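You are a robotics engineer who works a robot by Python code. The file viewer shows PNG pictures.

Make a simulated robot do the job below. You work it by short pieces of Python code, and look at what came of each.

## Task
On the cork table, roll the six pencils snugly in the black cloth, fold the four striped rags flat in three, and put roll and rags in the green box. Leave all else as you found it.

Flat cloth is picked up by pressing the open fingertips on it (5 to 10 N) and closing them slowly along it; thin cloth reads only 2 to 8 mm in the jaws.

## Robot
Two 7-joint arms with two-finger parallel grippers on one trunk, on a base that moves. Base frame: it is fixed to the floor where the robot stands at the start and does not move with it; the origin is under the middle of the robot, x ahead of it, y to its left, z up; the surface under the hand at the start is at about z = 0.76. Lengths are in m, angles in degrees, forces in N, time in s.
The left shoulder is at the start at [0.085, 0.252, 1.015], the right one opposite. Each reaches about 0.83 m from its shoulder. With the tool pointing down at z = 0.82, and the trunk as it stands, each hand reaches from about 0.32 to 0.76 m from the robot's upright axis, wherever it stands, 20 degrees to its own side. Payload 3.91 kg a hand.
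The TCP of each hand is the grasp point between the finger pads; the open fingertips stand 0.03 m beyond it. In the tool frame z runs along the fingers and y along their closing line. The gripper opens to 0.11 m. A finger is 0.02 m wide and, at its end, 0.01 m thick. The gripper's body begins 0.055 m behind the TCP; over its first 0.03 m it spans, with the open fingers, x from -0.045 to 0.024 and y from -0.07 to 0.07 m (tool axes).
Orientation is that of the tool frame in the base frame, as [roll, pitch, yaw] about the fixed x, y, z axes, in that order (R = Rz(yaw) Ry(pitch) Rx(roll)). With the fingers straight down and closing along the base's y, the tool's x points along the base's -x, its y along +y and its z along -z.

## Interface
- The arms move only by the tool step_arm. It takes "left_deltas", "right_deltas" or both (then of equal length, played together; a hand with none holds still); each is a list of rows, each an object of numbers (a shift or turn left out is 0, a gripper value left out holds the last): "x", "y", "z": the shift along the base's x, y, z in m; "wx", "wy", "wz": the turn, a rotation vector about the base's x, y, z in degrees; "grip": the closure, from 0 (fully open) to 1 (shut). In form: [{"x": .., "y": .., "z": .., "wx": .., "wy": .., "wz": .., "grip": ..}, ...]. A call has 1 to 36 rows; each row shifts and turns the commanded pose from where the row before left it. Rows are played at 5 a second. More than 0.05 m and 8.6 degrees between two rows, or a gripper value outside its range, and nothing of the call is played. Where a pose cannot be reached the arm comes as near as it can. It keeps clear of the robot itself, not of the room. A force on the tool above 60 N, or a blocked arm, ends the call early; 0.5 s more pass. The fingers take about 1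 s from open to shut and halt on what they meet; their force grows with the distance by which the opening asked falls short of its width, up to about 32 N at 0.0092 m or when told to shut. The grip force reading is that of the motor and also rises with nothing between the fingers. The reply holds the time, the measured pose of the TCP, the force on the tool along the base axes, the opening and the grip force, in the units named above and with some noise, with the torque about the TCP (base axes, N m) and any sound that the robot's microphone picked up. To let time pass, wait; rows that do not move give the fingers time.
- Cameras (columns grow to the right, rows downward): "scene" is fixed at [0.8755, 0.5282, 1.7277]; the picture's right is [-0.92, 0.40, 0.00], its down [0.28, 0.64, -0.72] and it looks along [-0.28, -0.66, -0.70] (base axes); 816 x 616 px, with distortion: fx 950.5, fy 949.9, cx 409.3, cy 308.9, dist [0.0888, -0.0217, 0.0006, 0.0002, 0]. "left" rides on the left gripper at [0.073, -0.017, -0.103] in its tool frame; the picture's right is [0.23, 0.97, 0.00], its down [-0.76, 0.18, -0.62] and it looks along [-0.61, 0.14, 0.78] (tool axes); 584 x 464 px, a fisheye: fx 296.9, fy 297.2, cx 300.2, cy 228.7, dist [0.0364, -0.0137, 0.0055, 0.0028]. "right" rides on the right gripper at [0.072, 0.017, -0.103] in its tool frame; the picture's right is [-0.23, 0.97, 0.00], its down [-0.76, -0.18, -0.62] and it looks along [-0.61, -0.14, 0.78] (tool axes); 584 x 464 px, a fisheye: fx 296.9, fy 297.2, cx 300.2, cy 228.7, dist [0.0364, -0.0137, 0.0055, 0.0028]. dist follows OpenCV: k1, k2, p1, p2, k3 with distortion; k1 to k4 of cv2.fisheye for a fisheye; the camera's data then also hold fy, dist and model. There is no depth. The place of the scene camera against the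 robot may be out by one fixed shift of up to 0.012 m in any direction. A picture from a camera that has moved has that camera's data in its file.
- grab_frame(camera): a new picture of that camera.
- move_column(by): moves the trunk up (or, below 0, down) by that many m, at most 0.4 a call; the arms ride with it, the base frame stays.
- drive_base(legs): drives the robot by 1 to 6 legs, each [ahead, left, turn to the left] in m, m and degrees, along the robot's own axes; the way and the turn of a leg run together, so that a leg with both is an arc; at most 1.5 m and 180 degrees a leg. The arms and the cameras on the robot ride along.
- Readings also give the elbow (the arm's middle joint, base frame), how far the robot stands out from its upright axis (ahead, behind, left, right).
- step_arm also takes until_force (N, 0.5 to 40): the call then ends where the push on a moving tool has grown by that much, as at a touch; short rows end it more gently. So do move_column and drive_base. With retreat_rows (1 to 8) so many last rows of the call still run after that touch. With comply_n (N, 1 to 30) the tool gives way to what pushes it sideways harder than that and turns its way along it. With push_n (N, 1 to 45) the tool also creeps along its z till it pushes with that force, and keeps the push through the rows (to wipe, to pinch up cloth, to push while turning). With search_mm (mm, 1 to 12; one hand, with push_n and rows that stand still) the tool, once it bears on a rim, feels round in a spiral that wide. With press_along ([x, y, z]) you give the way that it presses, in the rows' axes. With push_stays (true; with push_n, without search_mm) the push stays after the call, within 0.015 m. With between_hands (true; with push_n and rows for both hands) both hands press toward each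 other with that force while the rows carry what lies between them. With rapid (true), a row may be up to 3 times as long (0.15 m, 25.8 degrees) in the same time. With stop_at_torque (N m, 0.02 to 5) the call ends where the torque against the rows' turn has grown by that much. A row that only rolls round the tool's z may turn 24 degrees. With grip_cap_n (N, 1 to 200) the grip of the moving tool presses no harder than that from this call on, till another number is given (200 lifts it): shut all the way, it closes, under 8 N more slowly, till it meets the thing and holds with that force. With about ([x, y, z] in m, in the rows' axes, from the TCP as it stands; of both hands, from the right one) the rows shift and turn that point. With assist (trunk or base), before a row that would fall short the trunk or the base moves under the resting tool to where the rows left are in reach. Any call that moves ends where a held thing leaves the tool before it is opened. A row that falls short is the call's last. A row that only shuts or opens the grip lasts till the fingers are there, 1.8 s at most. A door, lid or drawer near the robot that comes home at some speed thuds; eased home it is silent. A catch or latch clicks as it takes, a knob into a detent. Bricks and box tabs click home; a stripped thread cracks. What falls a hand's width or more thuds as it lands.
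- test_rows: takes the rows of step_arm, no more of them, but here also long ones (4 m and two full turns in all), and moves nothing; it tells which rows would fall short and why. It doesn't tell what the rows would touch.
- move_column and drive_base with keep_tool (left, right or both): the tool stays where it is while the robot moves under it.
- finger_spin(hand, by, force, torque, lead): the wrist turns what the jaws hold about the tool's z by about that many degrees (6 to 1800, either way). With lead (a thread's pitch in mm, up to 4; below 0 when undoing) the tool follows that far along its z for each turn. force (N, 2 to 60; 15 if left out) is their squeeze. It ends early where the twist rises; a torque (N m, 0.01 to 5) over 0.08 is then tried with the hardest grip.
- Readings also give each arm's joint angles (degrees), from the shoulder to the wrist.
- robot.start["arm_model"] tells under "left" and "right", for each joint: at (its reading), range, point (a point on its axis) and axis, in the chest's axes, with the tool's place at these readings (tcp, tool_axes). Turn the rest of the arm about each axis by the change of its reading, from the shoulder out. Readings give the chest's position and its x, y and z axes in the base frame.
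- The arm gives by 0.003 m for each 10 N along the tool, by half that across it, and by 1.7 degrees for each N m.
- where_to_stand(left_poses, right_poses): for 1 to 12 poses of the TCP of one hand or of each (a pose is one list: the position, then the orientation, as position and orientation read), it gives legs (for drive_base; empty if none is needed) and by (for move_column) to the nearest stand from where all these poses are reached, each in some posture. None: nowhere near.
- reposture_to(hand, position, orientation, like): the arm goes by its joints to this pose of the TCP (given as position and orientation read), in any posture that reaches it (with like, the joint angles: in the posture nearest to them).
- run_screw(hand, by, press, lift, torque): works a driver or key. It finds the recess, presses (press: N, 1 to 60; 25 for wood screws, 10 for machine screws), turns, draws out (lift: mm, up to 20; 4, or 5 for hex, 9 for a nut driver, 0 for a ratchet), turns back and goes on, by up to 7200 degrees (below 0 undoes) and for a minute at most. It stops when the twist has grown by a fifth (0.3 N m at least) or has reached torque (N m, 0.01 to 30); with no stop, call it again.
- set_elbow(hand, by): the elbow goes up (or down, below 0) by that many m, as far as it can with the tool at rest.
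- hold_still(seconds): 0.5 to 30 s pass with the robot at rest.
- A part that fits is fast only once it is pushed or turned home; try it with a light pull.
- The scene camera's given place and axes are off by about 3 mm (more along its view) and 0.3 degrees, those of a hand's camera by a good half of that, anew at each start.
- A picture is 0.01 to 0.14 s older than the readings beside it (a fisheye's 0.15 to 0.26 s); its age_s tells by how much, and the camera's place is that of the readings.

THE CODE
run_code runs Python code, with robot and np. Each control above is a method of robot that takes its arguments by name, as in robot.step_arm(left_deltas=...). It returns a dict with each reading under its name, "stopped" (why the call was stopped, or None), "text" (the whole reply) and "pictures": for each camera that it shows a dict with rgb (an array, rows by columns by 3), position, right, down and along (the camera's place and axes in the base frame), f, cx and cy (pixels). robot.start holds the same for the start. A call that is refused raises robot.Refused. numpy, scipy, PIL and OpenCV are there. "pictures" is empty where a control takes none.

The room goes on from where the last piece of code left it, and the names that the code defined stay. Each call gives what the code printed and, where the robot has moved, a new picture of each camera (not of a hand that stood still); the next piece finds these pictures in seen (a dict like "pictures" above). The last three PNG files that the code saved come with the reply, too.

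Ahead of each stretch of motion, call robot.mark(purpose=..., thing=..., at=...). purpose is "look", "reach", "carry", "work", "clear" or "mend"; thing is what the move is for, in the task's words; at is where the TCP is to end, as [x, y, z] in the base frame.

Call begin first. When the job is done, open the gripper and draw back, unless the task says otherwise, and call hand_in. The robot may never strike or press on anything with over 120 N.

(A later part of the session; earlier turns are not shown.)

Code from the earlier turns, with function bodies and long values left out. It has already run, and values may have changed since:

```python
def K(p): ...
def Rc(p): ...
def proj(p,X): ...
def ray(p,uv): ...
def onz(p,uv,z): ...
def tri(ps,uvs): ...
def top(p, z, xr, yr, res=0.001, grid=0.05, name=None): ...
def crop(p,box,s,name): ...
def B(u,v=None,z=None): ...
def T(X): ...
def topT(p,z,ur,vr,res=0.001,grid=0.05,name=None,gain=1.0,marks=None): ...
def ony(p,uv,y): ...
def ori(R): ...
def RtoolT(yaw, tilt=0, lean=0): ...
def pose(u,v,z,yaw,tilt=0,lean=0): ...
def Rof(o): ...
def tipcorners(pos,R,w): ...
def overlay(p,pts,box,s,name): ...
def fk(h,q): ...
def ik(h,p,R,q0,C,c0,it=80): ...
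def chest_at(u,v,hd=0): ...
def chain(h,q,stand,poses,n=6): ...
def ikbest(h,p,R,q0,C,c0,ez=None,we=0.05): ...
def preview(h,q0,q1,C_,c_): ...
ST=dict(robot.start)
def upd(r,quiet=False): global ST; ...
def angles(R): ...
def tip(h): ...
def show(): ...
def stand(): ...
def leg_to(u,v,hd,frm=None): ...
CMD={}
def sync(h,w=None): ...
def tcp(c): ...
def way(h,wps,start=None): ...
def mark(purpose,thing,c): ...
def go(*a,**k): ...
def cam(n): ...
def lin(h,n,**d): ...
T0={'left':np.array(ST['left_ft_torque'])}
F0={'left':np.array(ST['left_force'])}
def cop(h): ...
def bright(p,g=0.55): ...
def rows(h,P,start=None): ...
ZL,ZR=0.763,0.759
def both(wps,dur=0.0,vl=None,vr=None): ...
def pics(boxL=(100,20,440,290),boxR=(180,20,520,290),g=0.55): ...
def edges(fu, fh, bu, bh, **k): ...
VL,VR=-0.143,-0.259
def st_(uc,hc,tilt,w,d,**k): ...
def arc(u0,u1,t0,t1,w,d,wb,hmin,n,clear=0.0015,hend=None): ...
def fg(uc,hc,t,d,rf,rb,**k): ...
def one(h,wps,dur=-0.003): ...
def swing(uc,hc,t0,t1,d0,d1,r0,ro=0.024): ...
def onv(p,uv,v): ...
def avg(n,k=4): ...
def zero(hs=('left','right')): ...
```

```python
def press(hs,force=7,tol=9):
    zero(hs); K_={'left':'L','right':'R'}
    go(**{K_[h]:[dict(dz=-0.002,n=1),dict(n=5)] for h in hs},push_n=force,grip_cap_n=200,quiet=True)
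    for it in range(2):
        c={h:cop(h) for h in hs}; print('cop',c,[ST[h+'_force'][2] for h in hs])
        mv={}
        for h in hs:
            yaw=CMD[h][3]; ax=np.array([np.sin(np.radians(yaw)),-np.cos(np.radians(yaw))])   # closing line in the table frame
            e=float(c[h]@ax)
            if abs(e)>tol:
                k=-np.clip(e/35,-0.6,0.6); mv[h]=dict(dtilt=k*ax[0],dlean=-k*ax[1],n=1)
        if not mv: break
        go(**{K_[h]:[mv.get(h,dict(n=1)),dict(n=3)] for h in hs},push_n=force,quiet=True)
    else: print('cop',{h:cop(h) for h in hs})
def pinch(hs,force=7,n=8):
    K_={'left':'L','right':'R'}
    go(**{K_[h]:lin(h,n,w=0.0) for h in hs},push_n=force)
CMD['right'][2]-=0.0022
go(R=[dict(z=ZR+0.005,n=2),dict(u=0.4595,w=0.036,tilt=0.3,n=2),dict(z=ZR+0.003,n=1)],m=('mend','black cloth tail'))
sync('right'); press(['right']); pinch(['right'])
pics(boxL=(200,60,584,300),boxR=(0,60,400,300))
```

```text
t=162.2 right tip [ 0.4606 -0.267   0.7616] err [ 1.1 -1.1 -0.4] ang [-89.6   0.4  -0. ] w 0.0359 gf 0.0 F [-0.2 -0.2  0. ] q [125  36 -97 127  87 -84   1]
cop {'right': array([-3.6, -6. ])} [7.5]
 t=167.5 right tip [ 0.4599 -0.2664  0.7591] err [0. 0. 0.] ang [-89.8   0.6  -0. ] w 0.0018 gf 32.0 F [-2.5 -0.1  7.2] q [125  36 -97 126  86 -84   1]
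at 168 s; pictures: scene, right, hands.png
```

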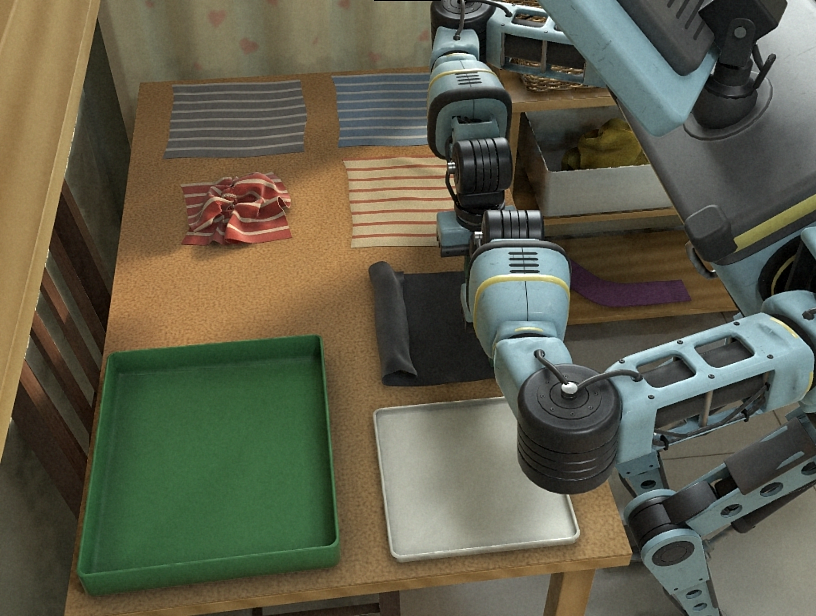

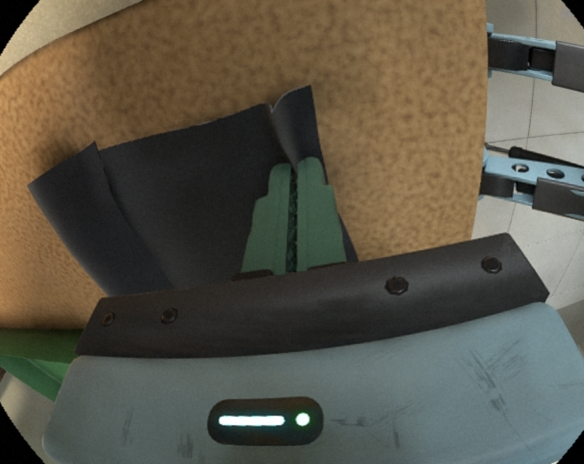

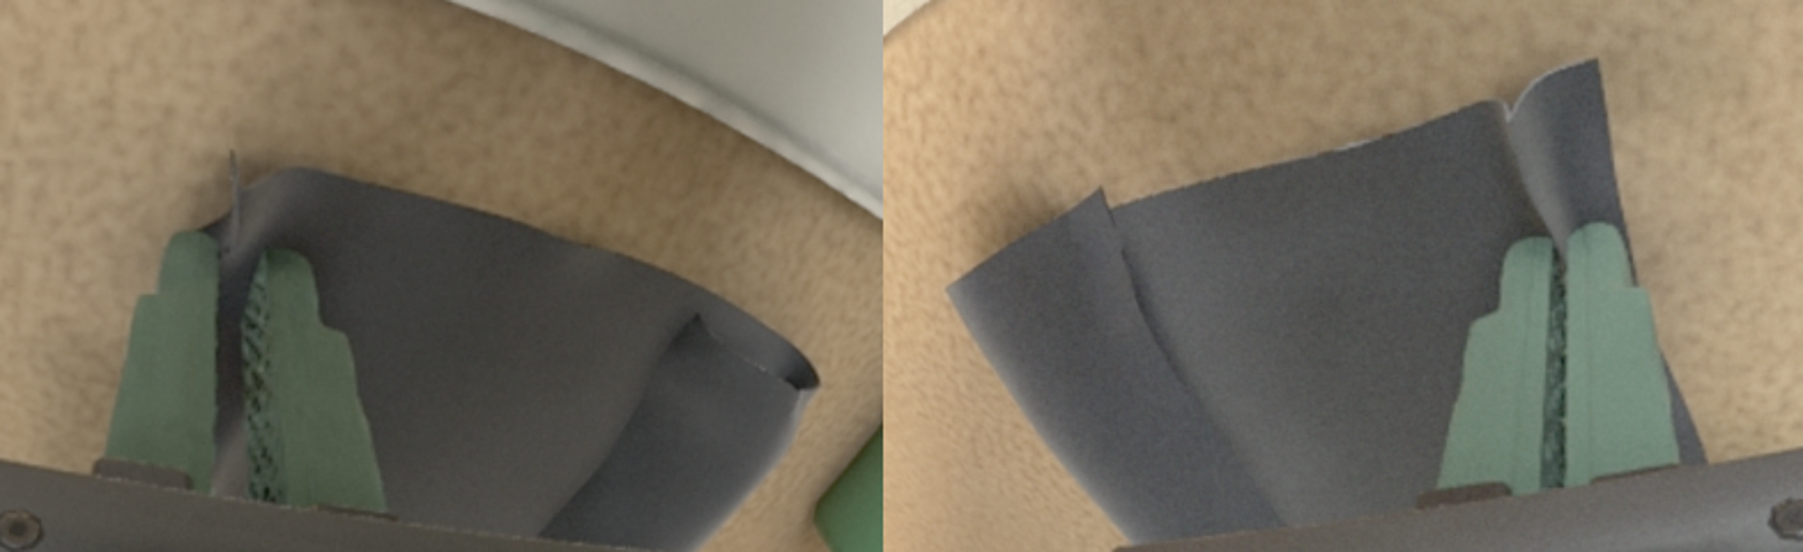

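```python
CMD['left'][2]-=0.002; CMD['right'][2]-=0.002
W=both([dict(u=0.466,h=0.022,tilt=0,n=3),dict(u=0.51,h=0.066,tilt=3,n=4),dict(u=0.58,h=0.088,tilt=8,n=4),dict(u=0.637,h=0.068,tilt=12,n=4),dict(u=0.657,h=0.040,tilt=14,n=3)],dur=-0.004)
for w in W['L']: w.update(yaw=90,lean=0)
for w in W['R']: w.update(yaw=-90,lean=0)
for i,s in enumerate((0,0.3,0.7,1,1)): W['L'][i]['v']=-0.1156-0.009*s; W['R'][i]['v']=-0.2664-0.009*s
go(**W,test=True)
go(**W,m=('work','black cloth roll'))
pics(boxL=(0,40,400,300),boxR=(200,40,584,300))
crop(bright(cam('scene'),0.5),(320,235,470,395),6,'s.png')
```

```text
every row is in reach
 t=171.7 left tip [ 0.6572 -0.1239  0.8017] err [ 0.2  0.7 -1.3] ang [89.8 13.4  0.2] w 0.0018 gf 31.7 F [-0.3  0.2  0. ] q [ 124    1  -89   50   99 -100  -41]
 t=171.7 right tip [ 0.6532 -0.2759  0.7976] err [ 0.2 -0.5 -1.4] ang [-89.8  13.4   0.1] w 0.0018 gf 32.2 F [-0.3  0.4  0.2] q [126  20 -93  67 102 -97 -42]
at 172 s; pictures: scene, right, left, hands.png, s.png
```

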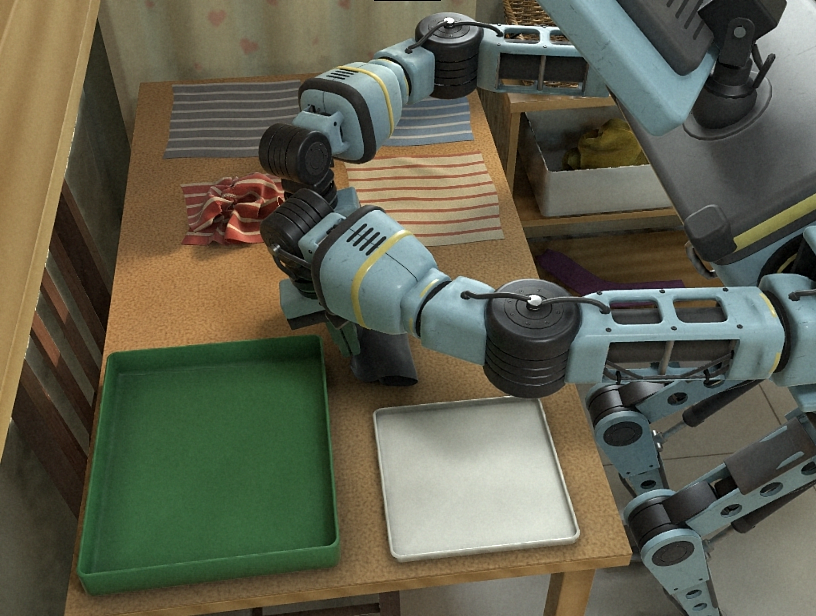

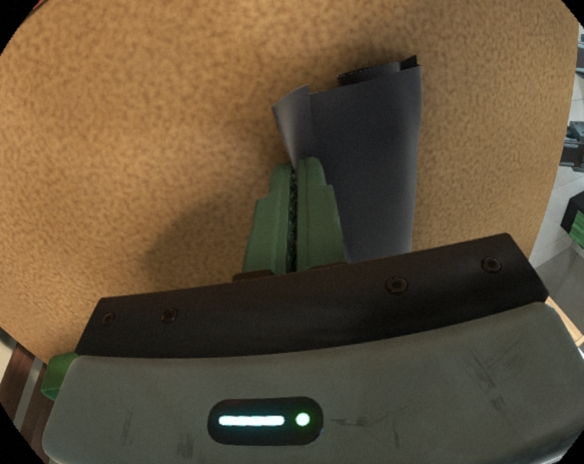

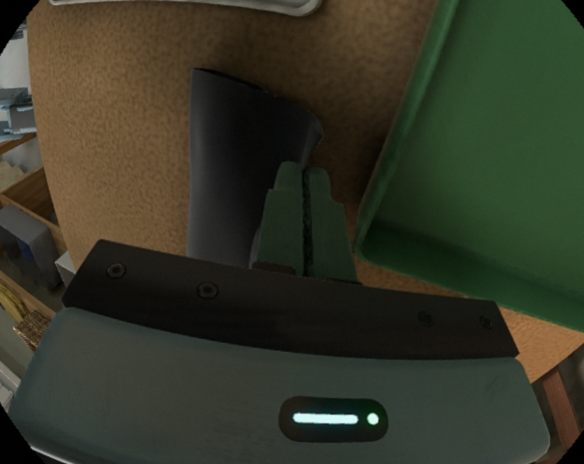

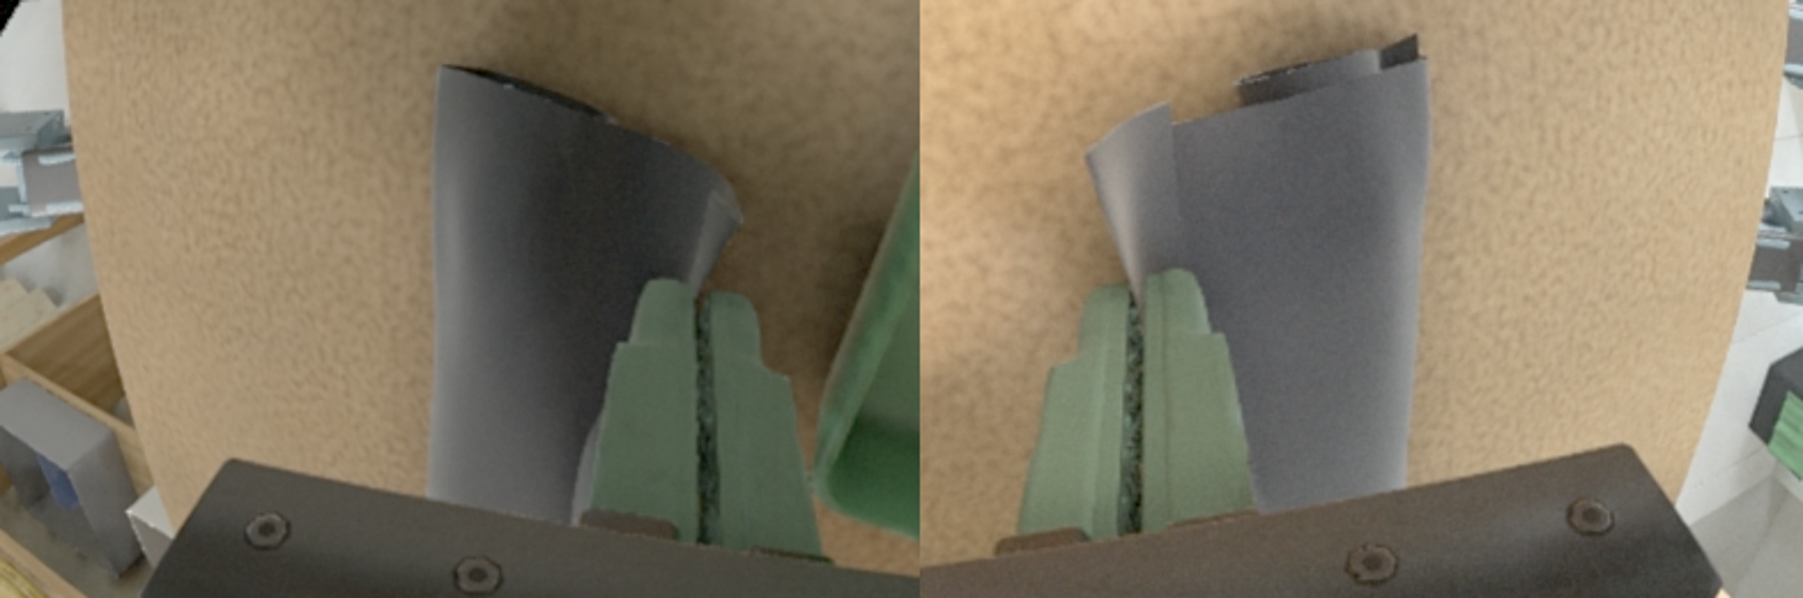

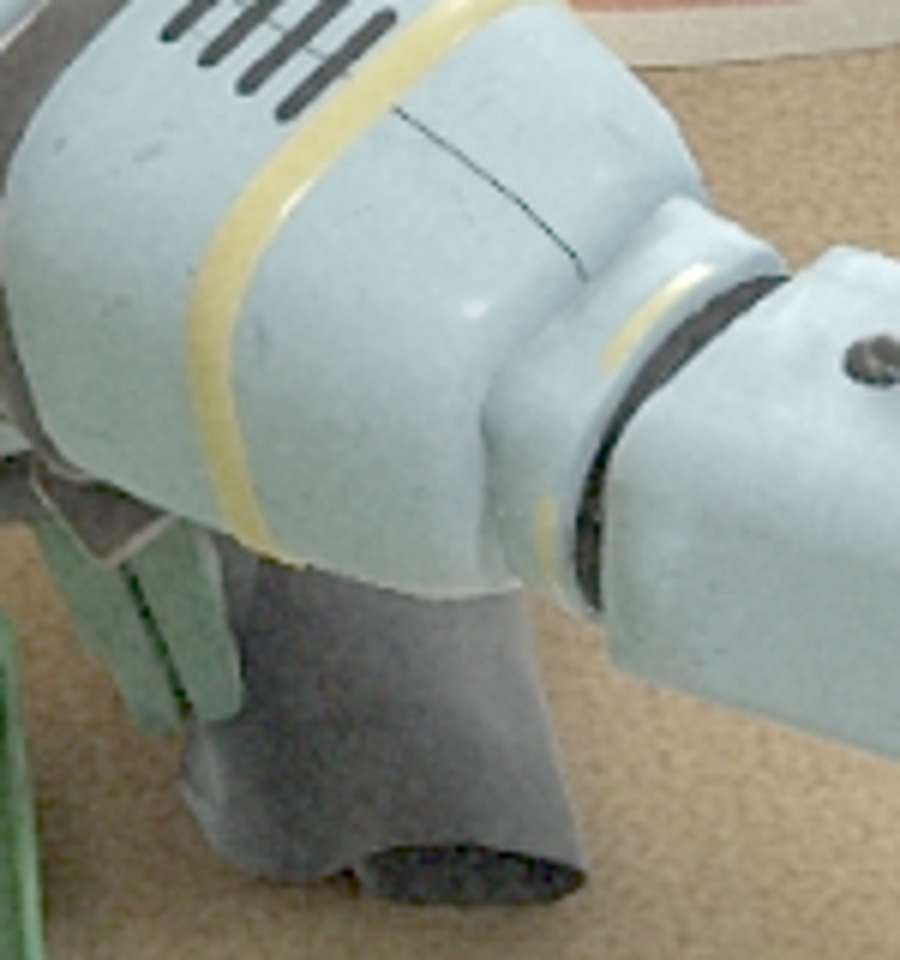

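```python
l=cam('left');r_=cam('right')
for hh in (0.012,0.022): print(hh,T(onz(l,[(191,72),(189,160),(187,250)],ZL+hh))[:,:2].round(3).tolist(),T(onz(r_,[(420,70),(417,160),(412,248),(338,77)],ZR+hh))[:,:2].round(3).tolist())
print('box rim near corner',T(onz(l,[(357,252)],ZL+0.045)).round(3), T(onz(l,[(357,252)],ZL+0.04)).round(3))
```

```text
0.012 [[0.573, -0.088], [0.576, -0.147], [0.574, -0.233]] [[0.563, -0.311], [0.569, -0.25], [0.573, -0.168], [0.616, -0.316]]
0.022 [[0.579, -0.085], [0.582, -0.141], [0.58, -0.222]] [[0.57, -0.313], [0.575, -0.256], [0.579, -0.18], [0.619, -0.318]]
box rim near corner [[ 0.698 -0.151  0.808]] [[ 0.699 -0.155  0.803]]
at 175 s; pictures: none, as the robot has not moved
```

```python
sync('left');sync('right')
go(L=[dict(u=0.668,z=ZL+0.026,tilt=8,n=2),dict(u=0.672,z=ZL+0.011,tilt=2,n=3)],R=[dict(u=0.660,z=ZR+0.026,tilt=9,n=2),dict(u=0.664,z=ZR+0.011,tilt=3,n=3)],m=('work','black cloth roll'))
l=cam('left');r_=cam('right')
pics(boxL=(0,40,400,300),boxR=(200,40,584,300))
crop(bright(cam('scene'),0.5),(320,235,470,395),6,'s.png')
```

```text
t=176.2 left tip [ 0.672  -0.1236  0.7741] err [0.  0.3 0.1] ang [90.   2.1  0.3] w 0.0018 gf 31.5 F [-0.2  0.   0.1] q [123   6 -91  62  90 -90 -35]
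 t=176.2 right tip [ 0.6643 -0.2754  0.7699] err [ 0.3  0.6 -0.1] ang [-90.1   3.5   0.1] w 0.0018 gf 31.8 F [-0.4 -0.1 -0.1] q [124  23 -94  76  93 -88 -37]
at 177 s; pictures: scene, right, left, hands.png, s.png
```

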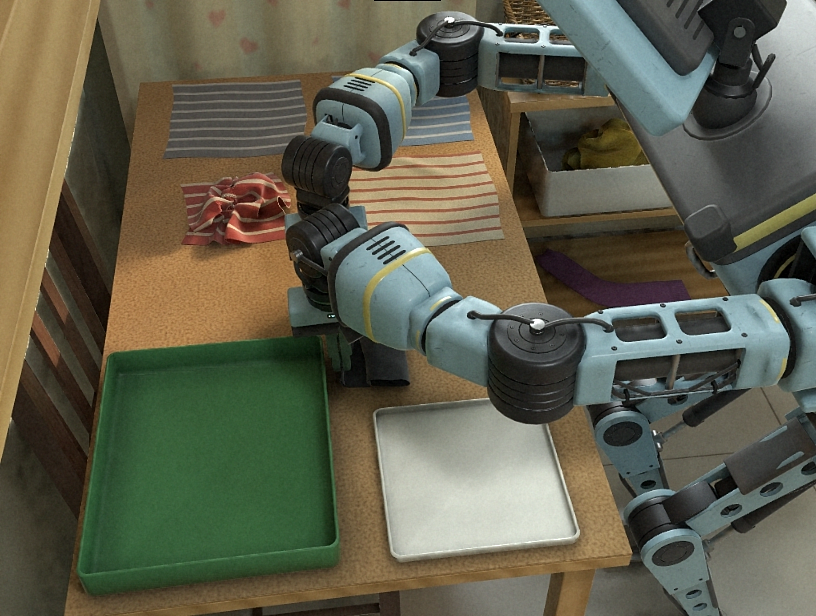

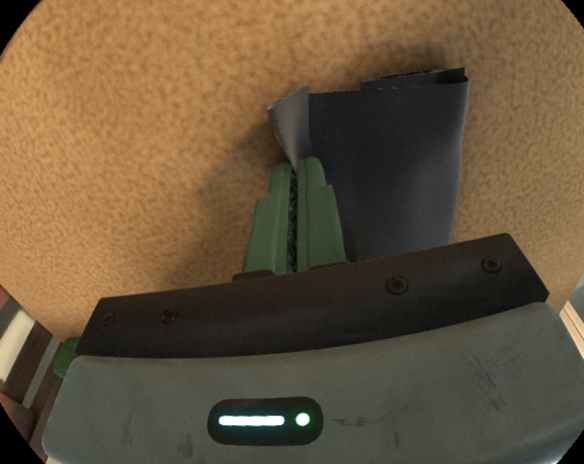

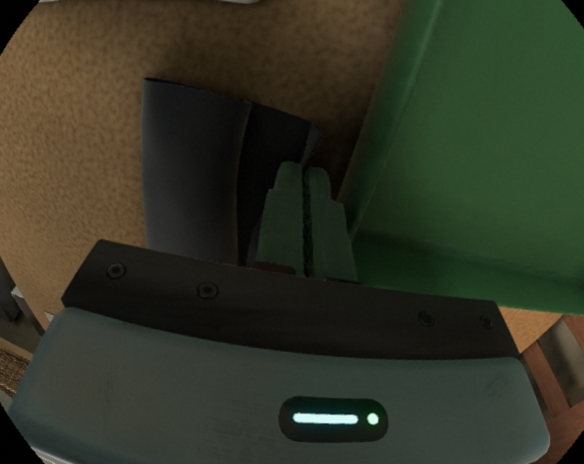

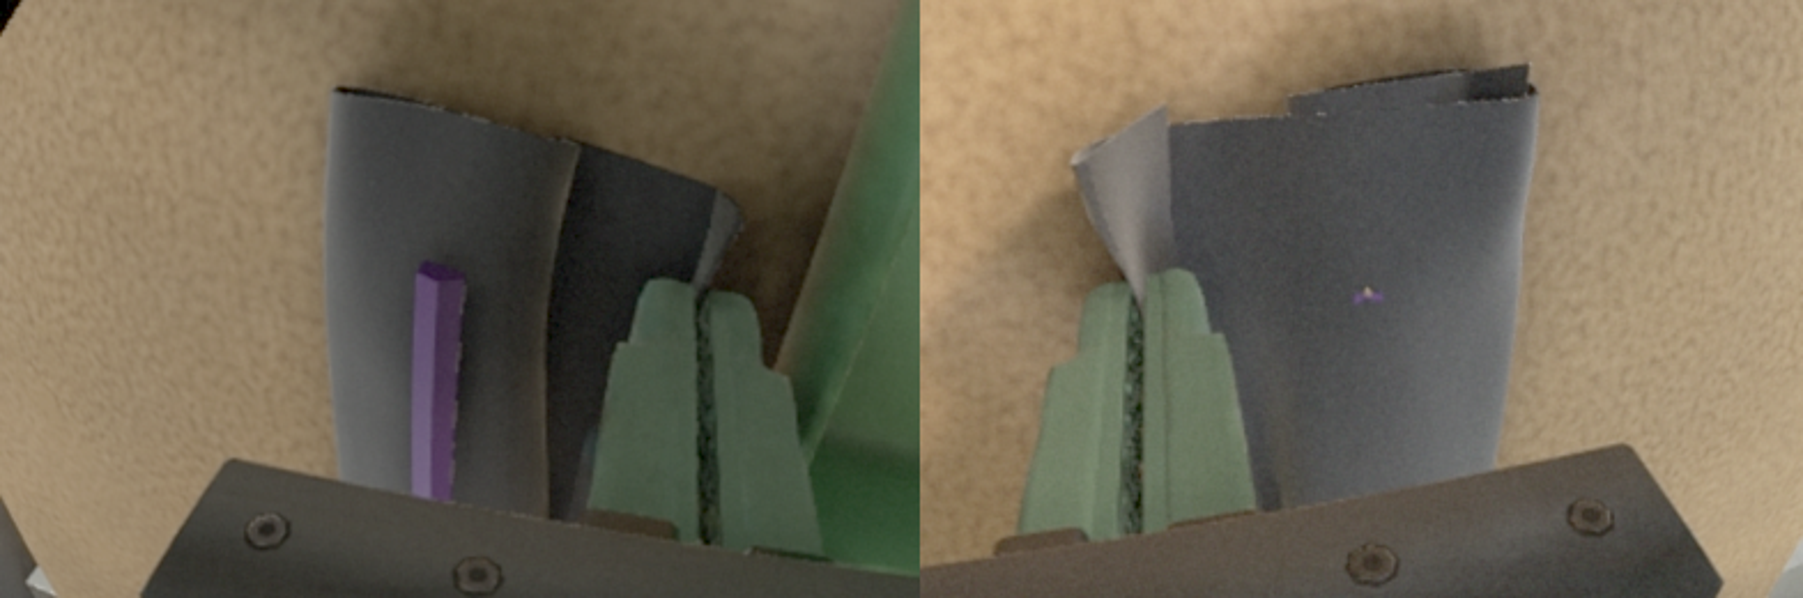

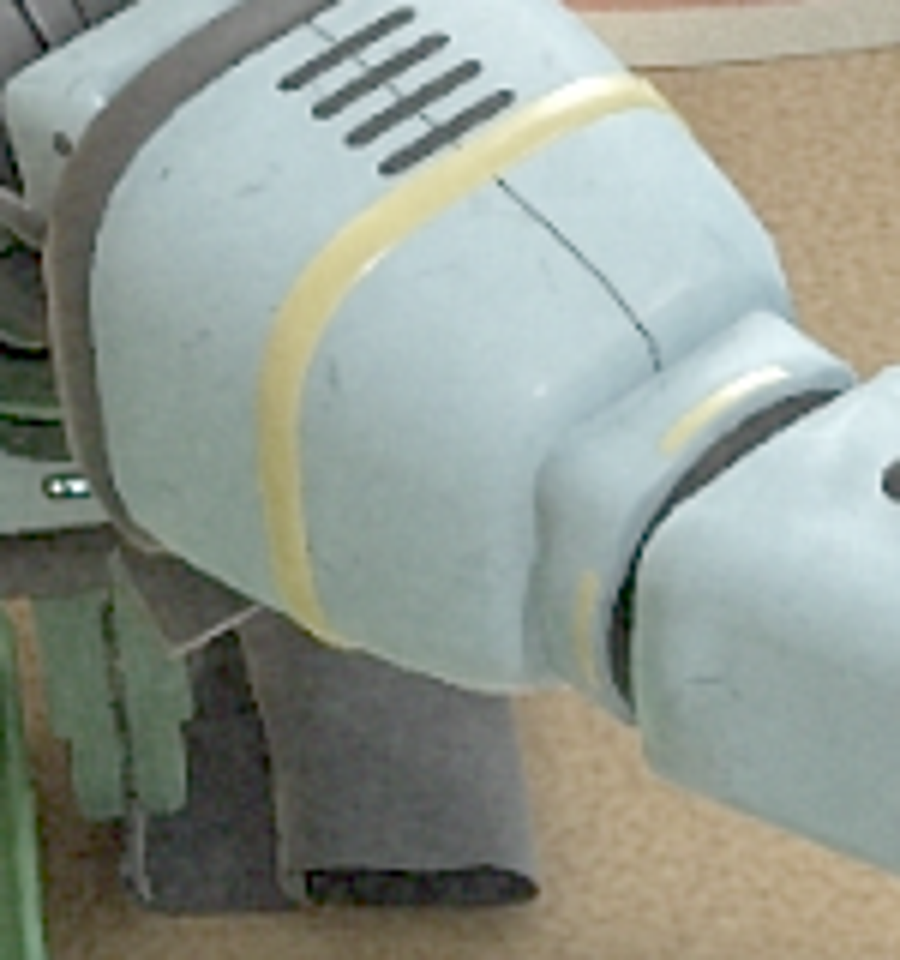

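```python
l=avg('left');r_=avg('right')
for hh in (0.010,0.02): print(hh,T(onz(l,[(144,80),(142,160),(147,240),(252,103),(240,160),(238,250)],ZL+hh))[:,:2].round(3).tolist(),T(onz(r_,[(468,82),(461,160),(451,240),(361,84)],ZR+hh))[:,:2].round(3).tolist())
go(L=[dict(u=0.669,z=ZL+0.012,w=0.012,n=2),dict(u=0.666,z=ZL+0.045,w=0.018,n=3),dict(u=0.615,v=VL,z=ZL+0.05,tilt=-5,w=0.07,n=5)],
   R=[dict(u=0.665,z=ZR+0.012,w=0.014,n=2),dict(u=0.672,z=ZR+0.045,w=0.02,n=3),dict(u=0.611,v=-0.260,z=ZR+0.05,tilt=-5,w=0.07,n=5)],m=('work','black cloth roll'))
topT(avg('left'),ZL+0.012,(0.54,0.72),(-0.26,-0.06),0.00025,grid=0.01,name='t1.png',gain=1.9)
topT(avg('right'),ZR+0.012,(0.54,0.72),(-0.35,-0.15),0.00025,grid=0.01,name='t2.png',gain=1.9)
crop(bright(cam('scene'),0.5),(320,300,470,395),7,'s.png')
```

```text
0.01 [[0.585, -0.086], [0.583, -0.131], [0.581, -0.191], [0.64, -0.09], [0.639, -0.12], [0.644, -0.182]] [[0.571, -0.31], [0.575, -0.266], [0.576, -0.206], [0.627, -0.316]]
0.02 [[0.59, -0.084], [0.589, -0.125], [0.587, -0.18], [0.642, -0.087], [0.64, -0.115], [0.645, -0.172]] [[0.578, -0.313], [0.581, -0.272], [0.582, -0.217], [0.629, -0.319]]
 t=182.0 left tip [ 0.6154 -0.1427  0.8131] err [0.4 0.3 0.1] ang [90.1 -5.2  0.3] w 0.0699 gf 0.0 F [-0.6  0.2 -0.1] q [128  11 -92  85  88 -88 -17]
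 t=182.0 right tip [ 0.6107 -0.2592  0.8089] err [-0.3  0.8 -0.1] ang [-90.   -4.7   0.1] w 0.0699 gf 0.1 F [-0.   0.1  0.1] q [129  29 -94  98  89 -86 -20]
at 182 s; pictures: scene, right, left, t1.png, t2.png, s.png
```

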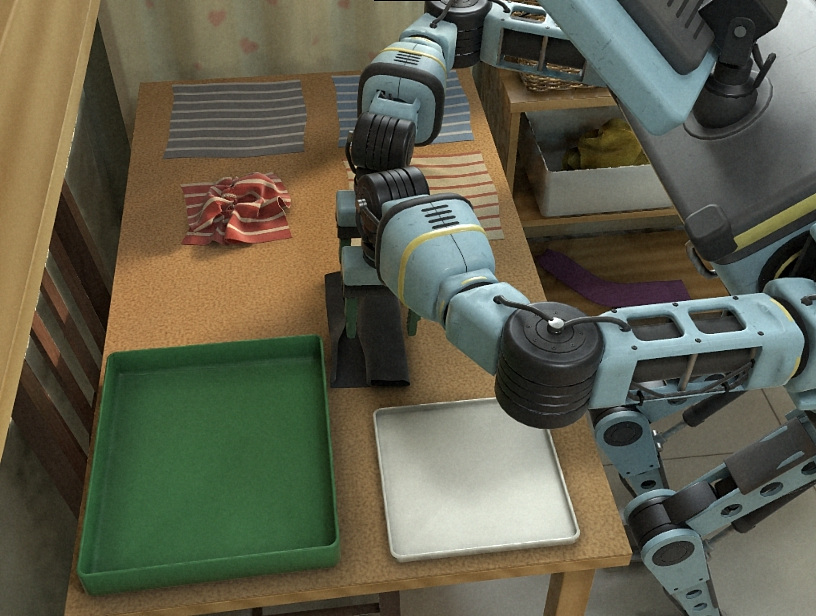

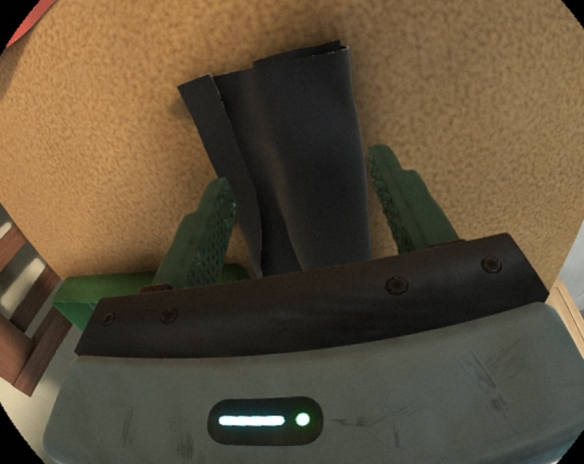

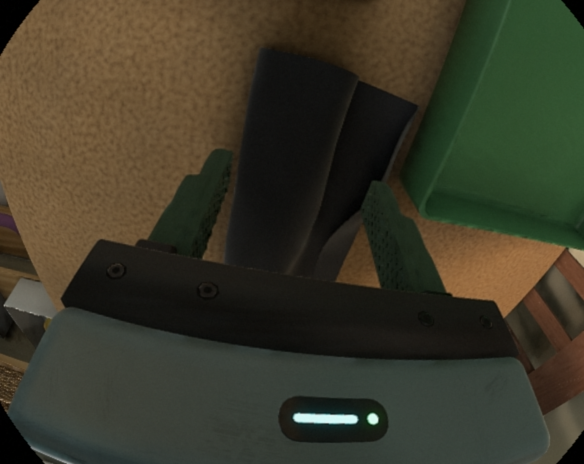

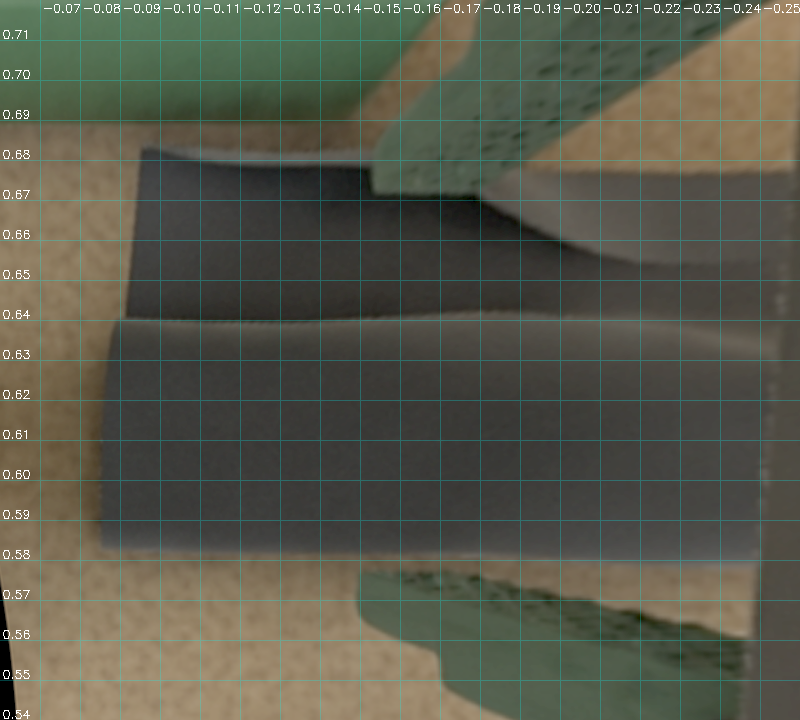

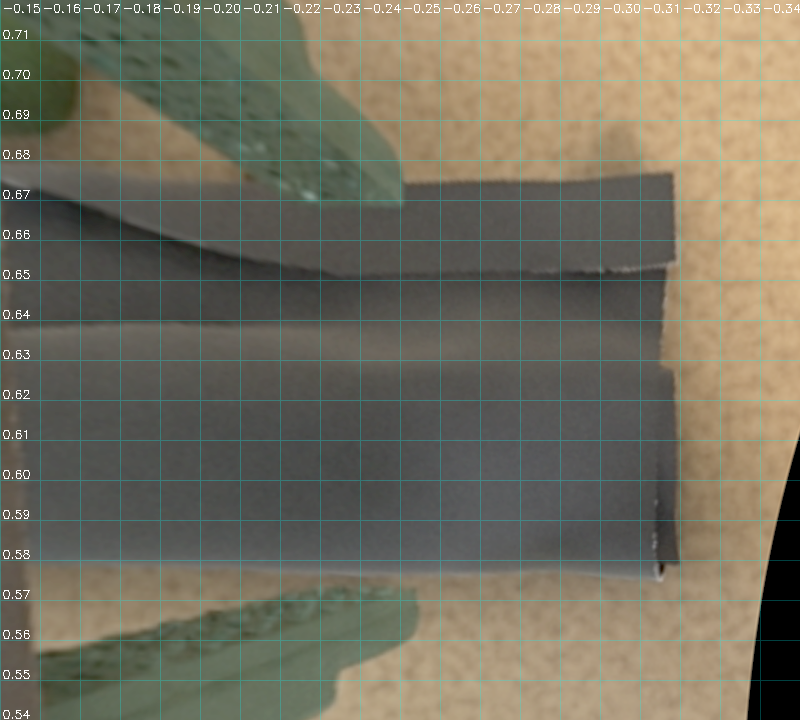

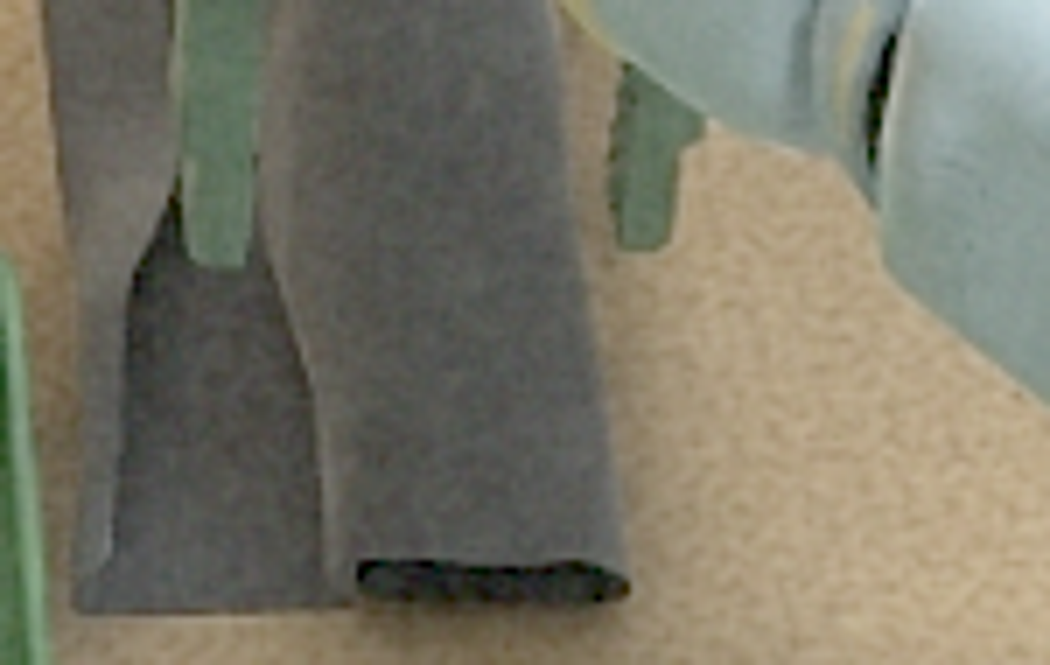

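```python
VR=-0.260
Lw=[edges(0.574,0.018,0.644,0.022,n=3),edges(0.575,0.001,0.644,0.005,n=3),edges(0.575,0.001,0.668,0.005,n=4),dict(n=1),edges(0.576,0.001,0.645,0.004,n=3)]
Rw=[edges(0.570,0.018,0.637,0.022,n=3),edges(0.570,0.001,0.637,0.005,n=3),edges(0.570,0.001,0.678,0.004,n=4),edges(0.570,0.002,0.676,0.009,n=1),edges(0.571,0.001,0.642,0.006,n=3)]
W={**one('left',Lw),**one('right',Rw,dur=0)}
go(**W,test=True)
go(**W,m=('work','black cloth roll'))
topT(avg('left'),ZL+0.008,(0.54,0.72),(-0.26,-0.06),0.00025,grid=0.01,name='t1.png',gain=1.9)
topT(avg('right'),ZR+0.008,(0.54,0.72),(-0.35,-0.15),0.00025,grid=0.01,name='t2.png',gain=1.9)
```

```text
every row is in reach
 t=185.2 left tip [ 0.611  -0.1425  0.7655] err [0.5 0.5 0. ] ang [90.  -2.8  0.3] w 0.0689 gf 0.1 F [-0.4 -0.3 -0.2] q [123  11 -93  84  86 -86 -18]
 t=185.2 right tip [ 0.6065 -0.2601  0.7629] err [ 0.  -0.1  0.4] ang [-89.9  -3.8  -0.2] w 0.0710 gf 0.1 F [-0.1 -0.2  0. ] q [125  29 -96  98  86 -83 -20]
at 185 s; pictures: scene, right, left, t1.png, t2.png
```

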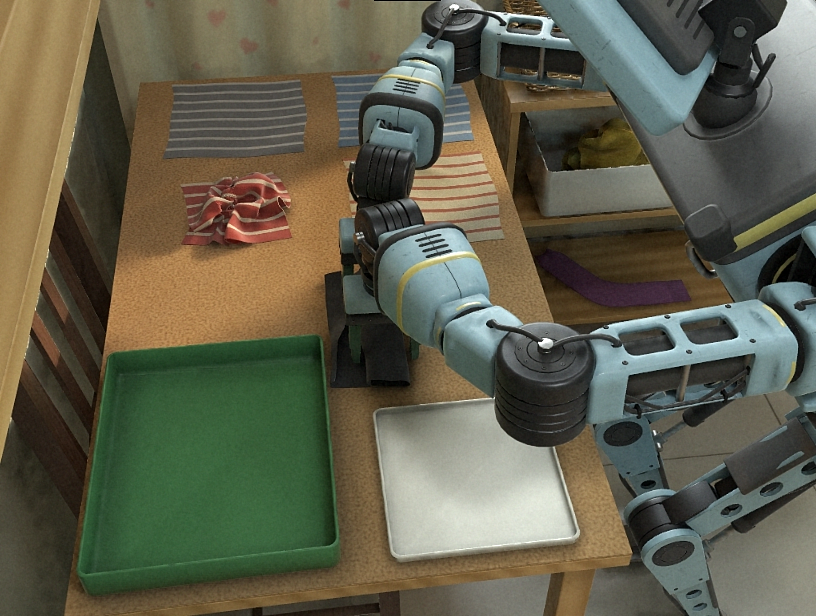

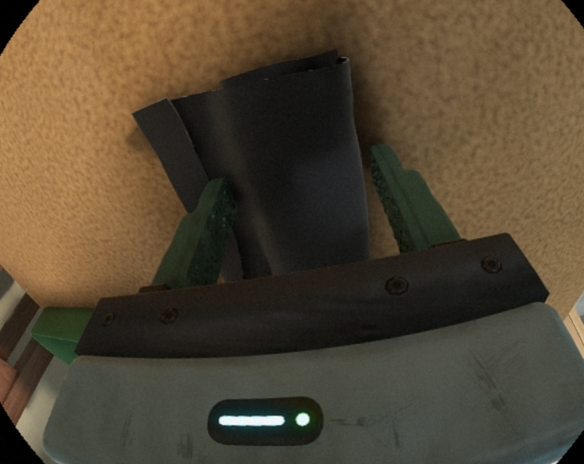

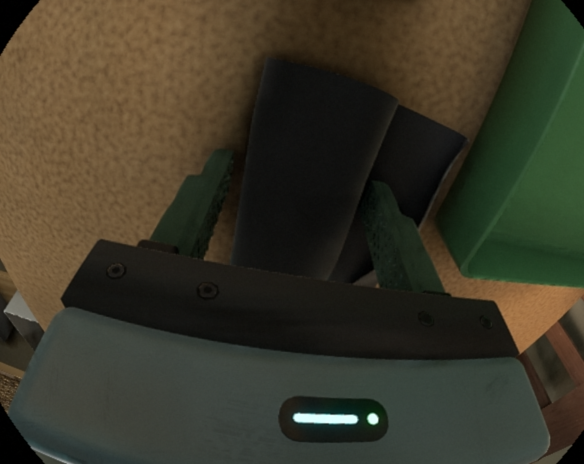

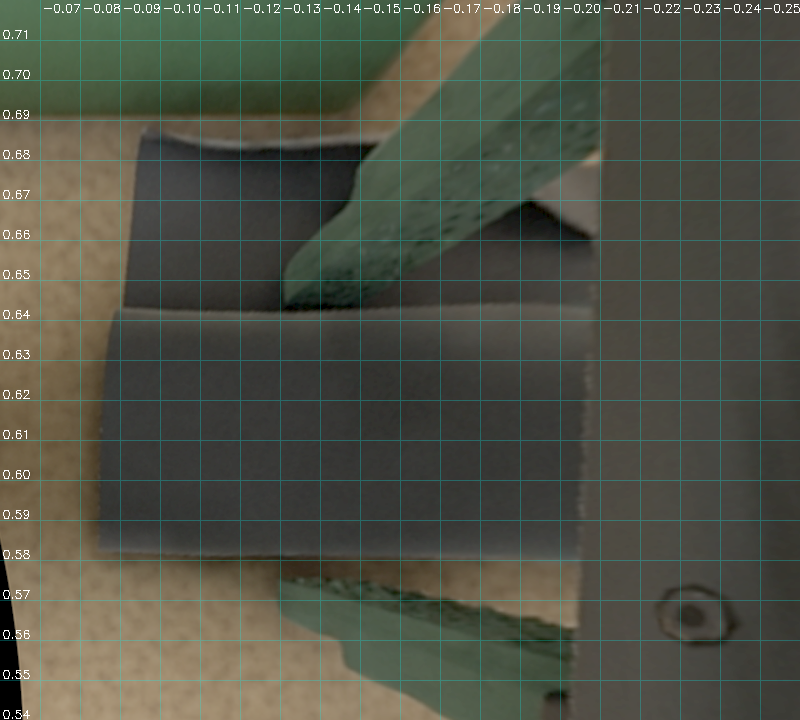

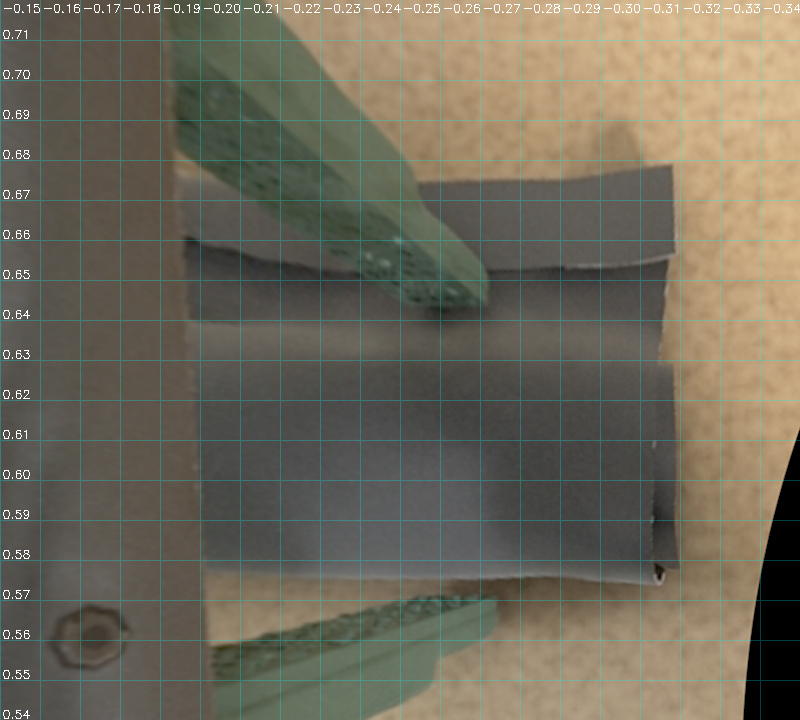

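```python
Rw=[edges(0.570,0.003,0.639,0.0006,n=3),edges(0.570,0.003,0.655,0.0006,n=3),edges(0.570,0.003,0.679,0.0008,n=5),dict(n=2)]
go(**one('right',Rw,dur=0),m=('work','black cloth roll'))
topT(avg('right'),ZR+0.004,(0.54,0.74),(-0.35,-0.15),0.00025,grid=0.01,name='t2.png',gain=1.9)
crop(bright(cam('scene'),0.5),(300,255,420,395),7,'s.png')
```

```text
t=187.9 right tip [ 0.6245 -0.2595  0.7614] err [0.  0.5 0.5] ang [-89.9   1.7   0.1] w 0.1074 gf 0.2 F [-0.3  0.   0.1] q [125  26 -96  88  92 -85 -27]
at 188 s; pictures: scene, right, t2.png, s.png
```

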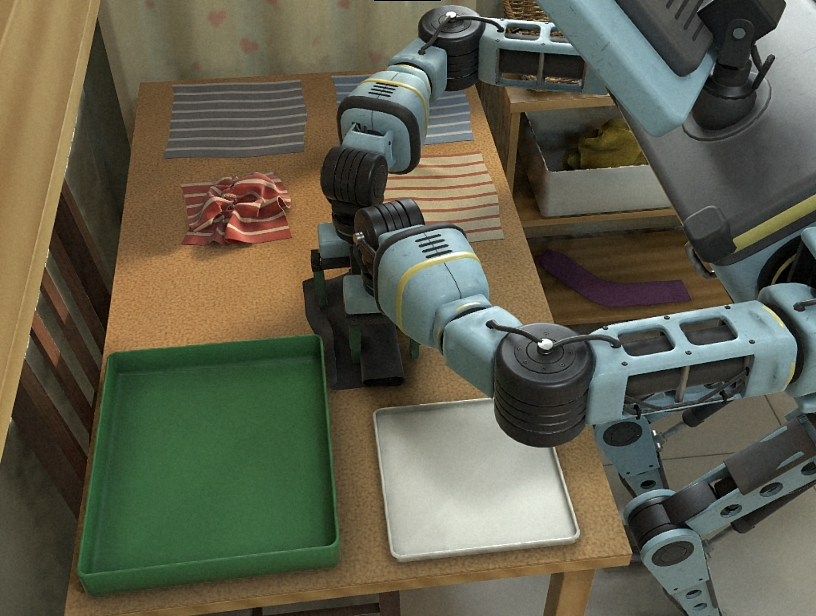

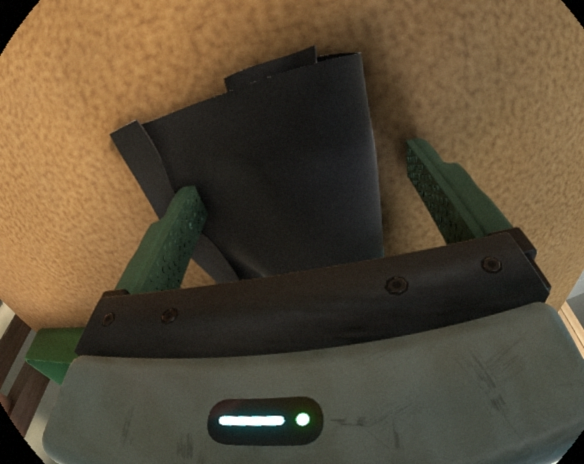

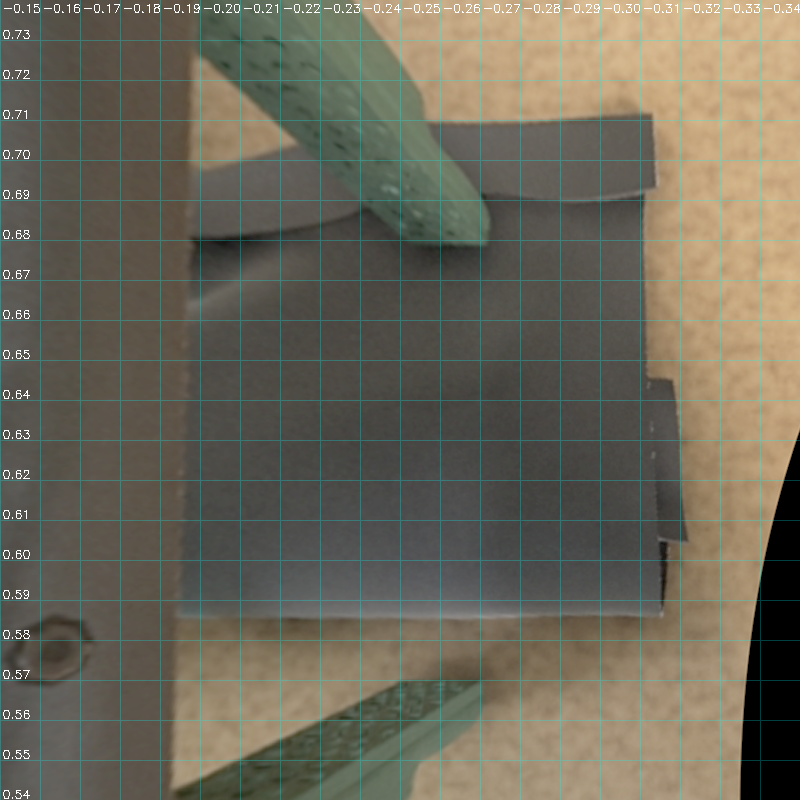

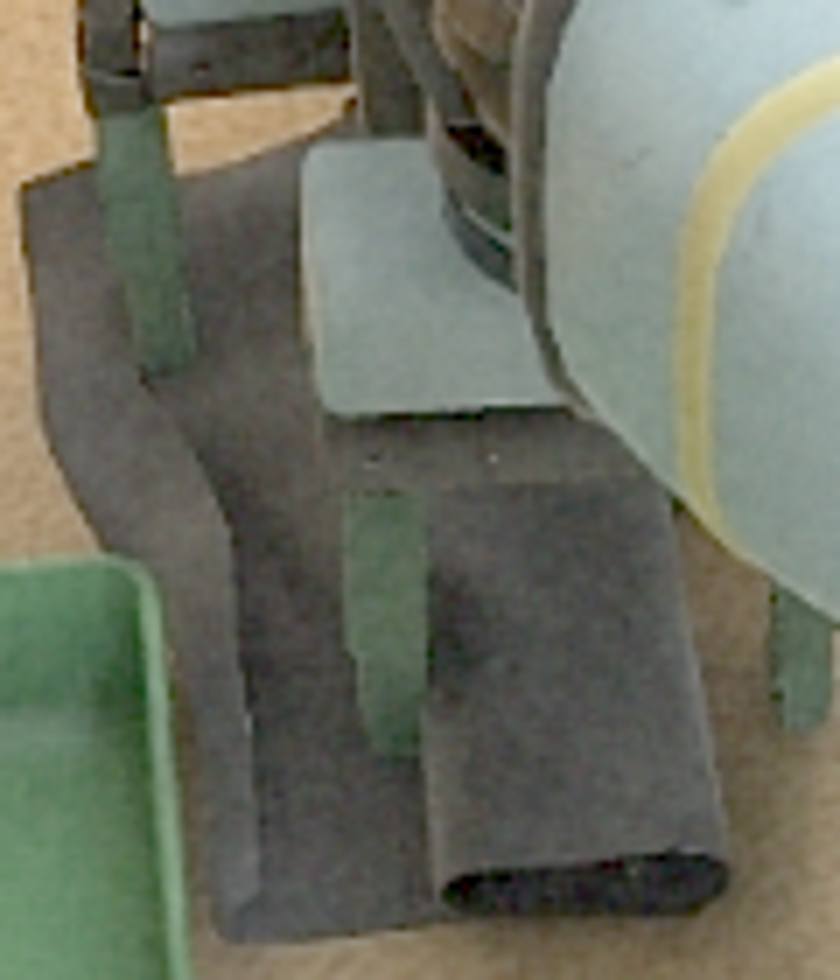

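```python
Lw=[edges(0.578,0.001,0.646,0.004,n=2),edges(0.582,0.001,0.646,0.003,n=3),edges(0.590,0.0015,0.645,0.003,n=2),edges(0.600,0.004,0.642,0.005,n=3),edges(0.608,0.007,0.639,0.007,n=3),dict(n=1)]
Rw=[edges(0.573,0.003,0.676,0.007,n=2),edges(0.580,0.001,0.648,0.005,n=3),edges(0.589,0.0015,0.644,0.003,n=2),edges(0.598,0.004,0.640,0.005,n=3),edges(0.606,0.007,0.637,0.007,n=3),dict(n=1)]
W={**one('left',Lw),**one('right',Rw,dur=0)}
go(**W,m=('work','black cloth roll'),grip_cap_n=10)
pics(boxL=(140,50,440,290),boxR=(160,50,460,290))
crop(bright(cam('scene'),0.5),(320,300,440,395),9,'s.png')
```

```text
t=191.2 left tip [ 0.6236 -0.1438  0.7702] err [ 0.1 -0.8  0.2] ang [89.9 -0.6  0.5] w 0.0338 gf 0.6 F [-0.5 -0.1  0.3] q [124   9 -93  78  89 -87 -22]
 t=191.2 right tip [ 0.6216 -0.2603  0.7663] err [ 0.1 -0.3  0.3] ang [-90.    0.4  -0.1] w 0.0655 gf 0.5 F [-0.1 -0.1 -0.1] q [125  27 -95  90  90 -85 -26]
at 191 s; pictures: scene, right, left, hands.png, s.png
```

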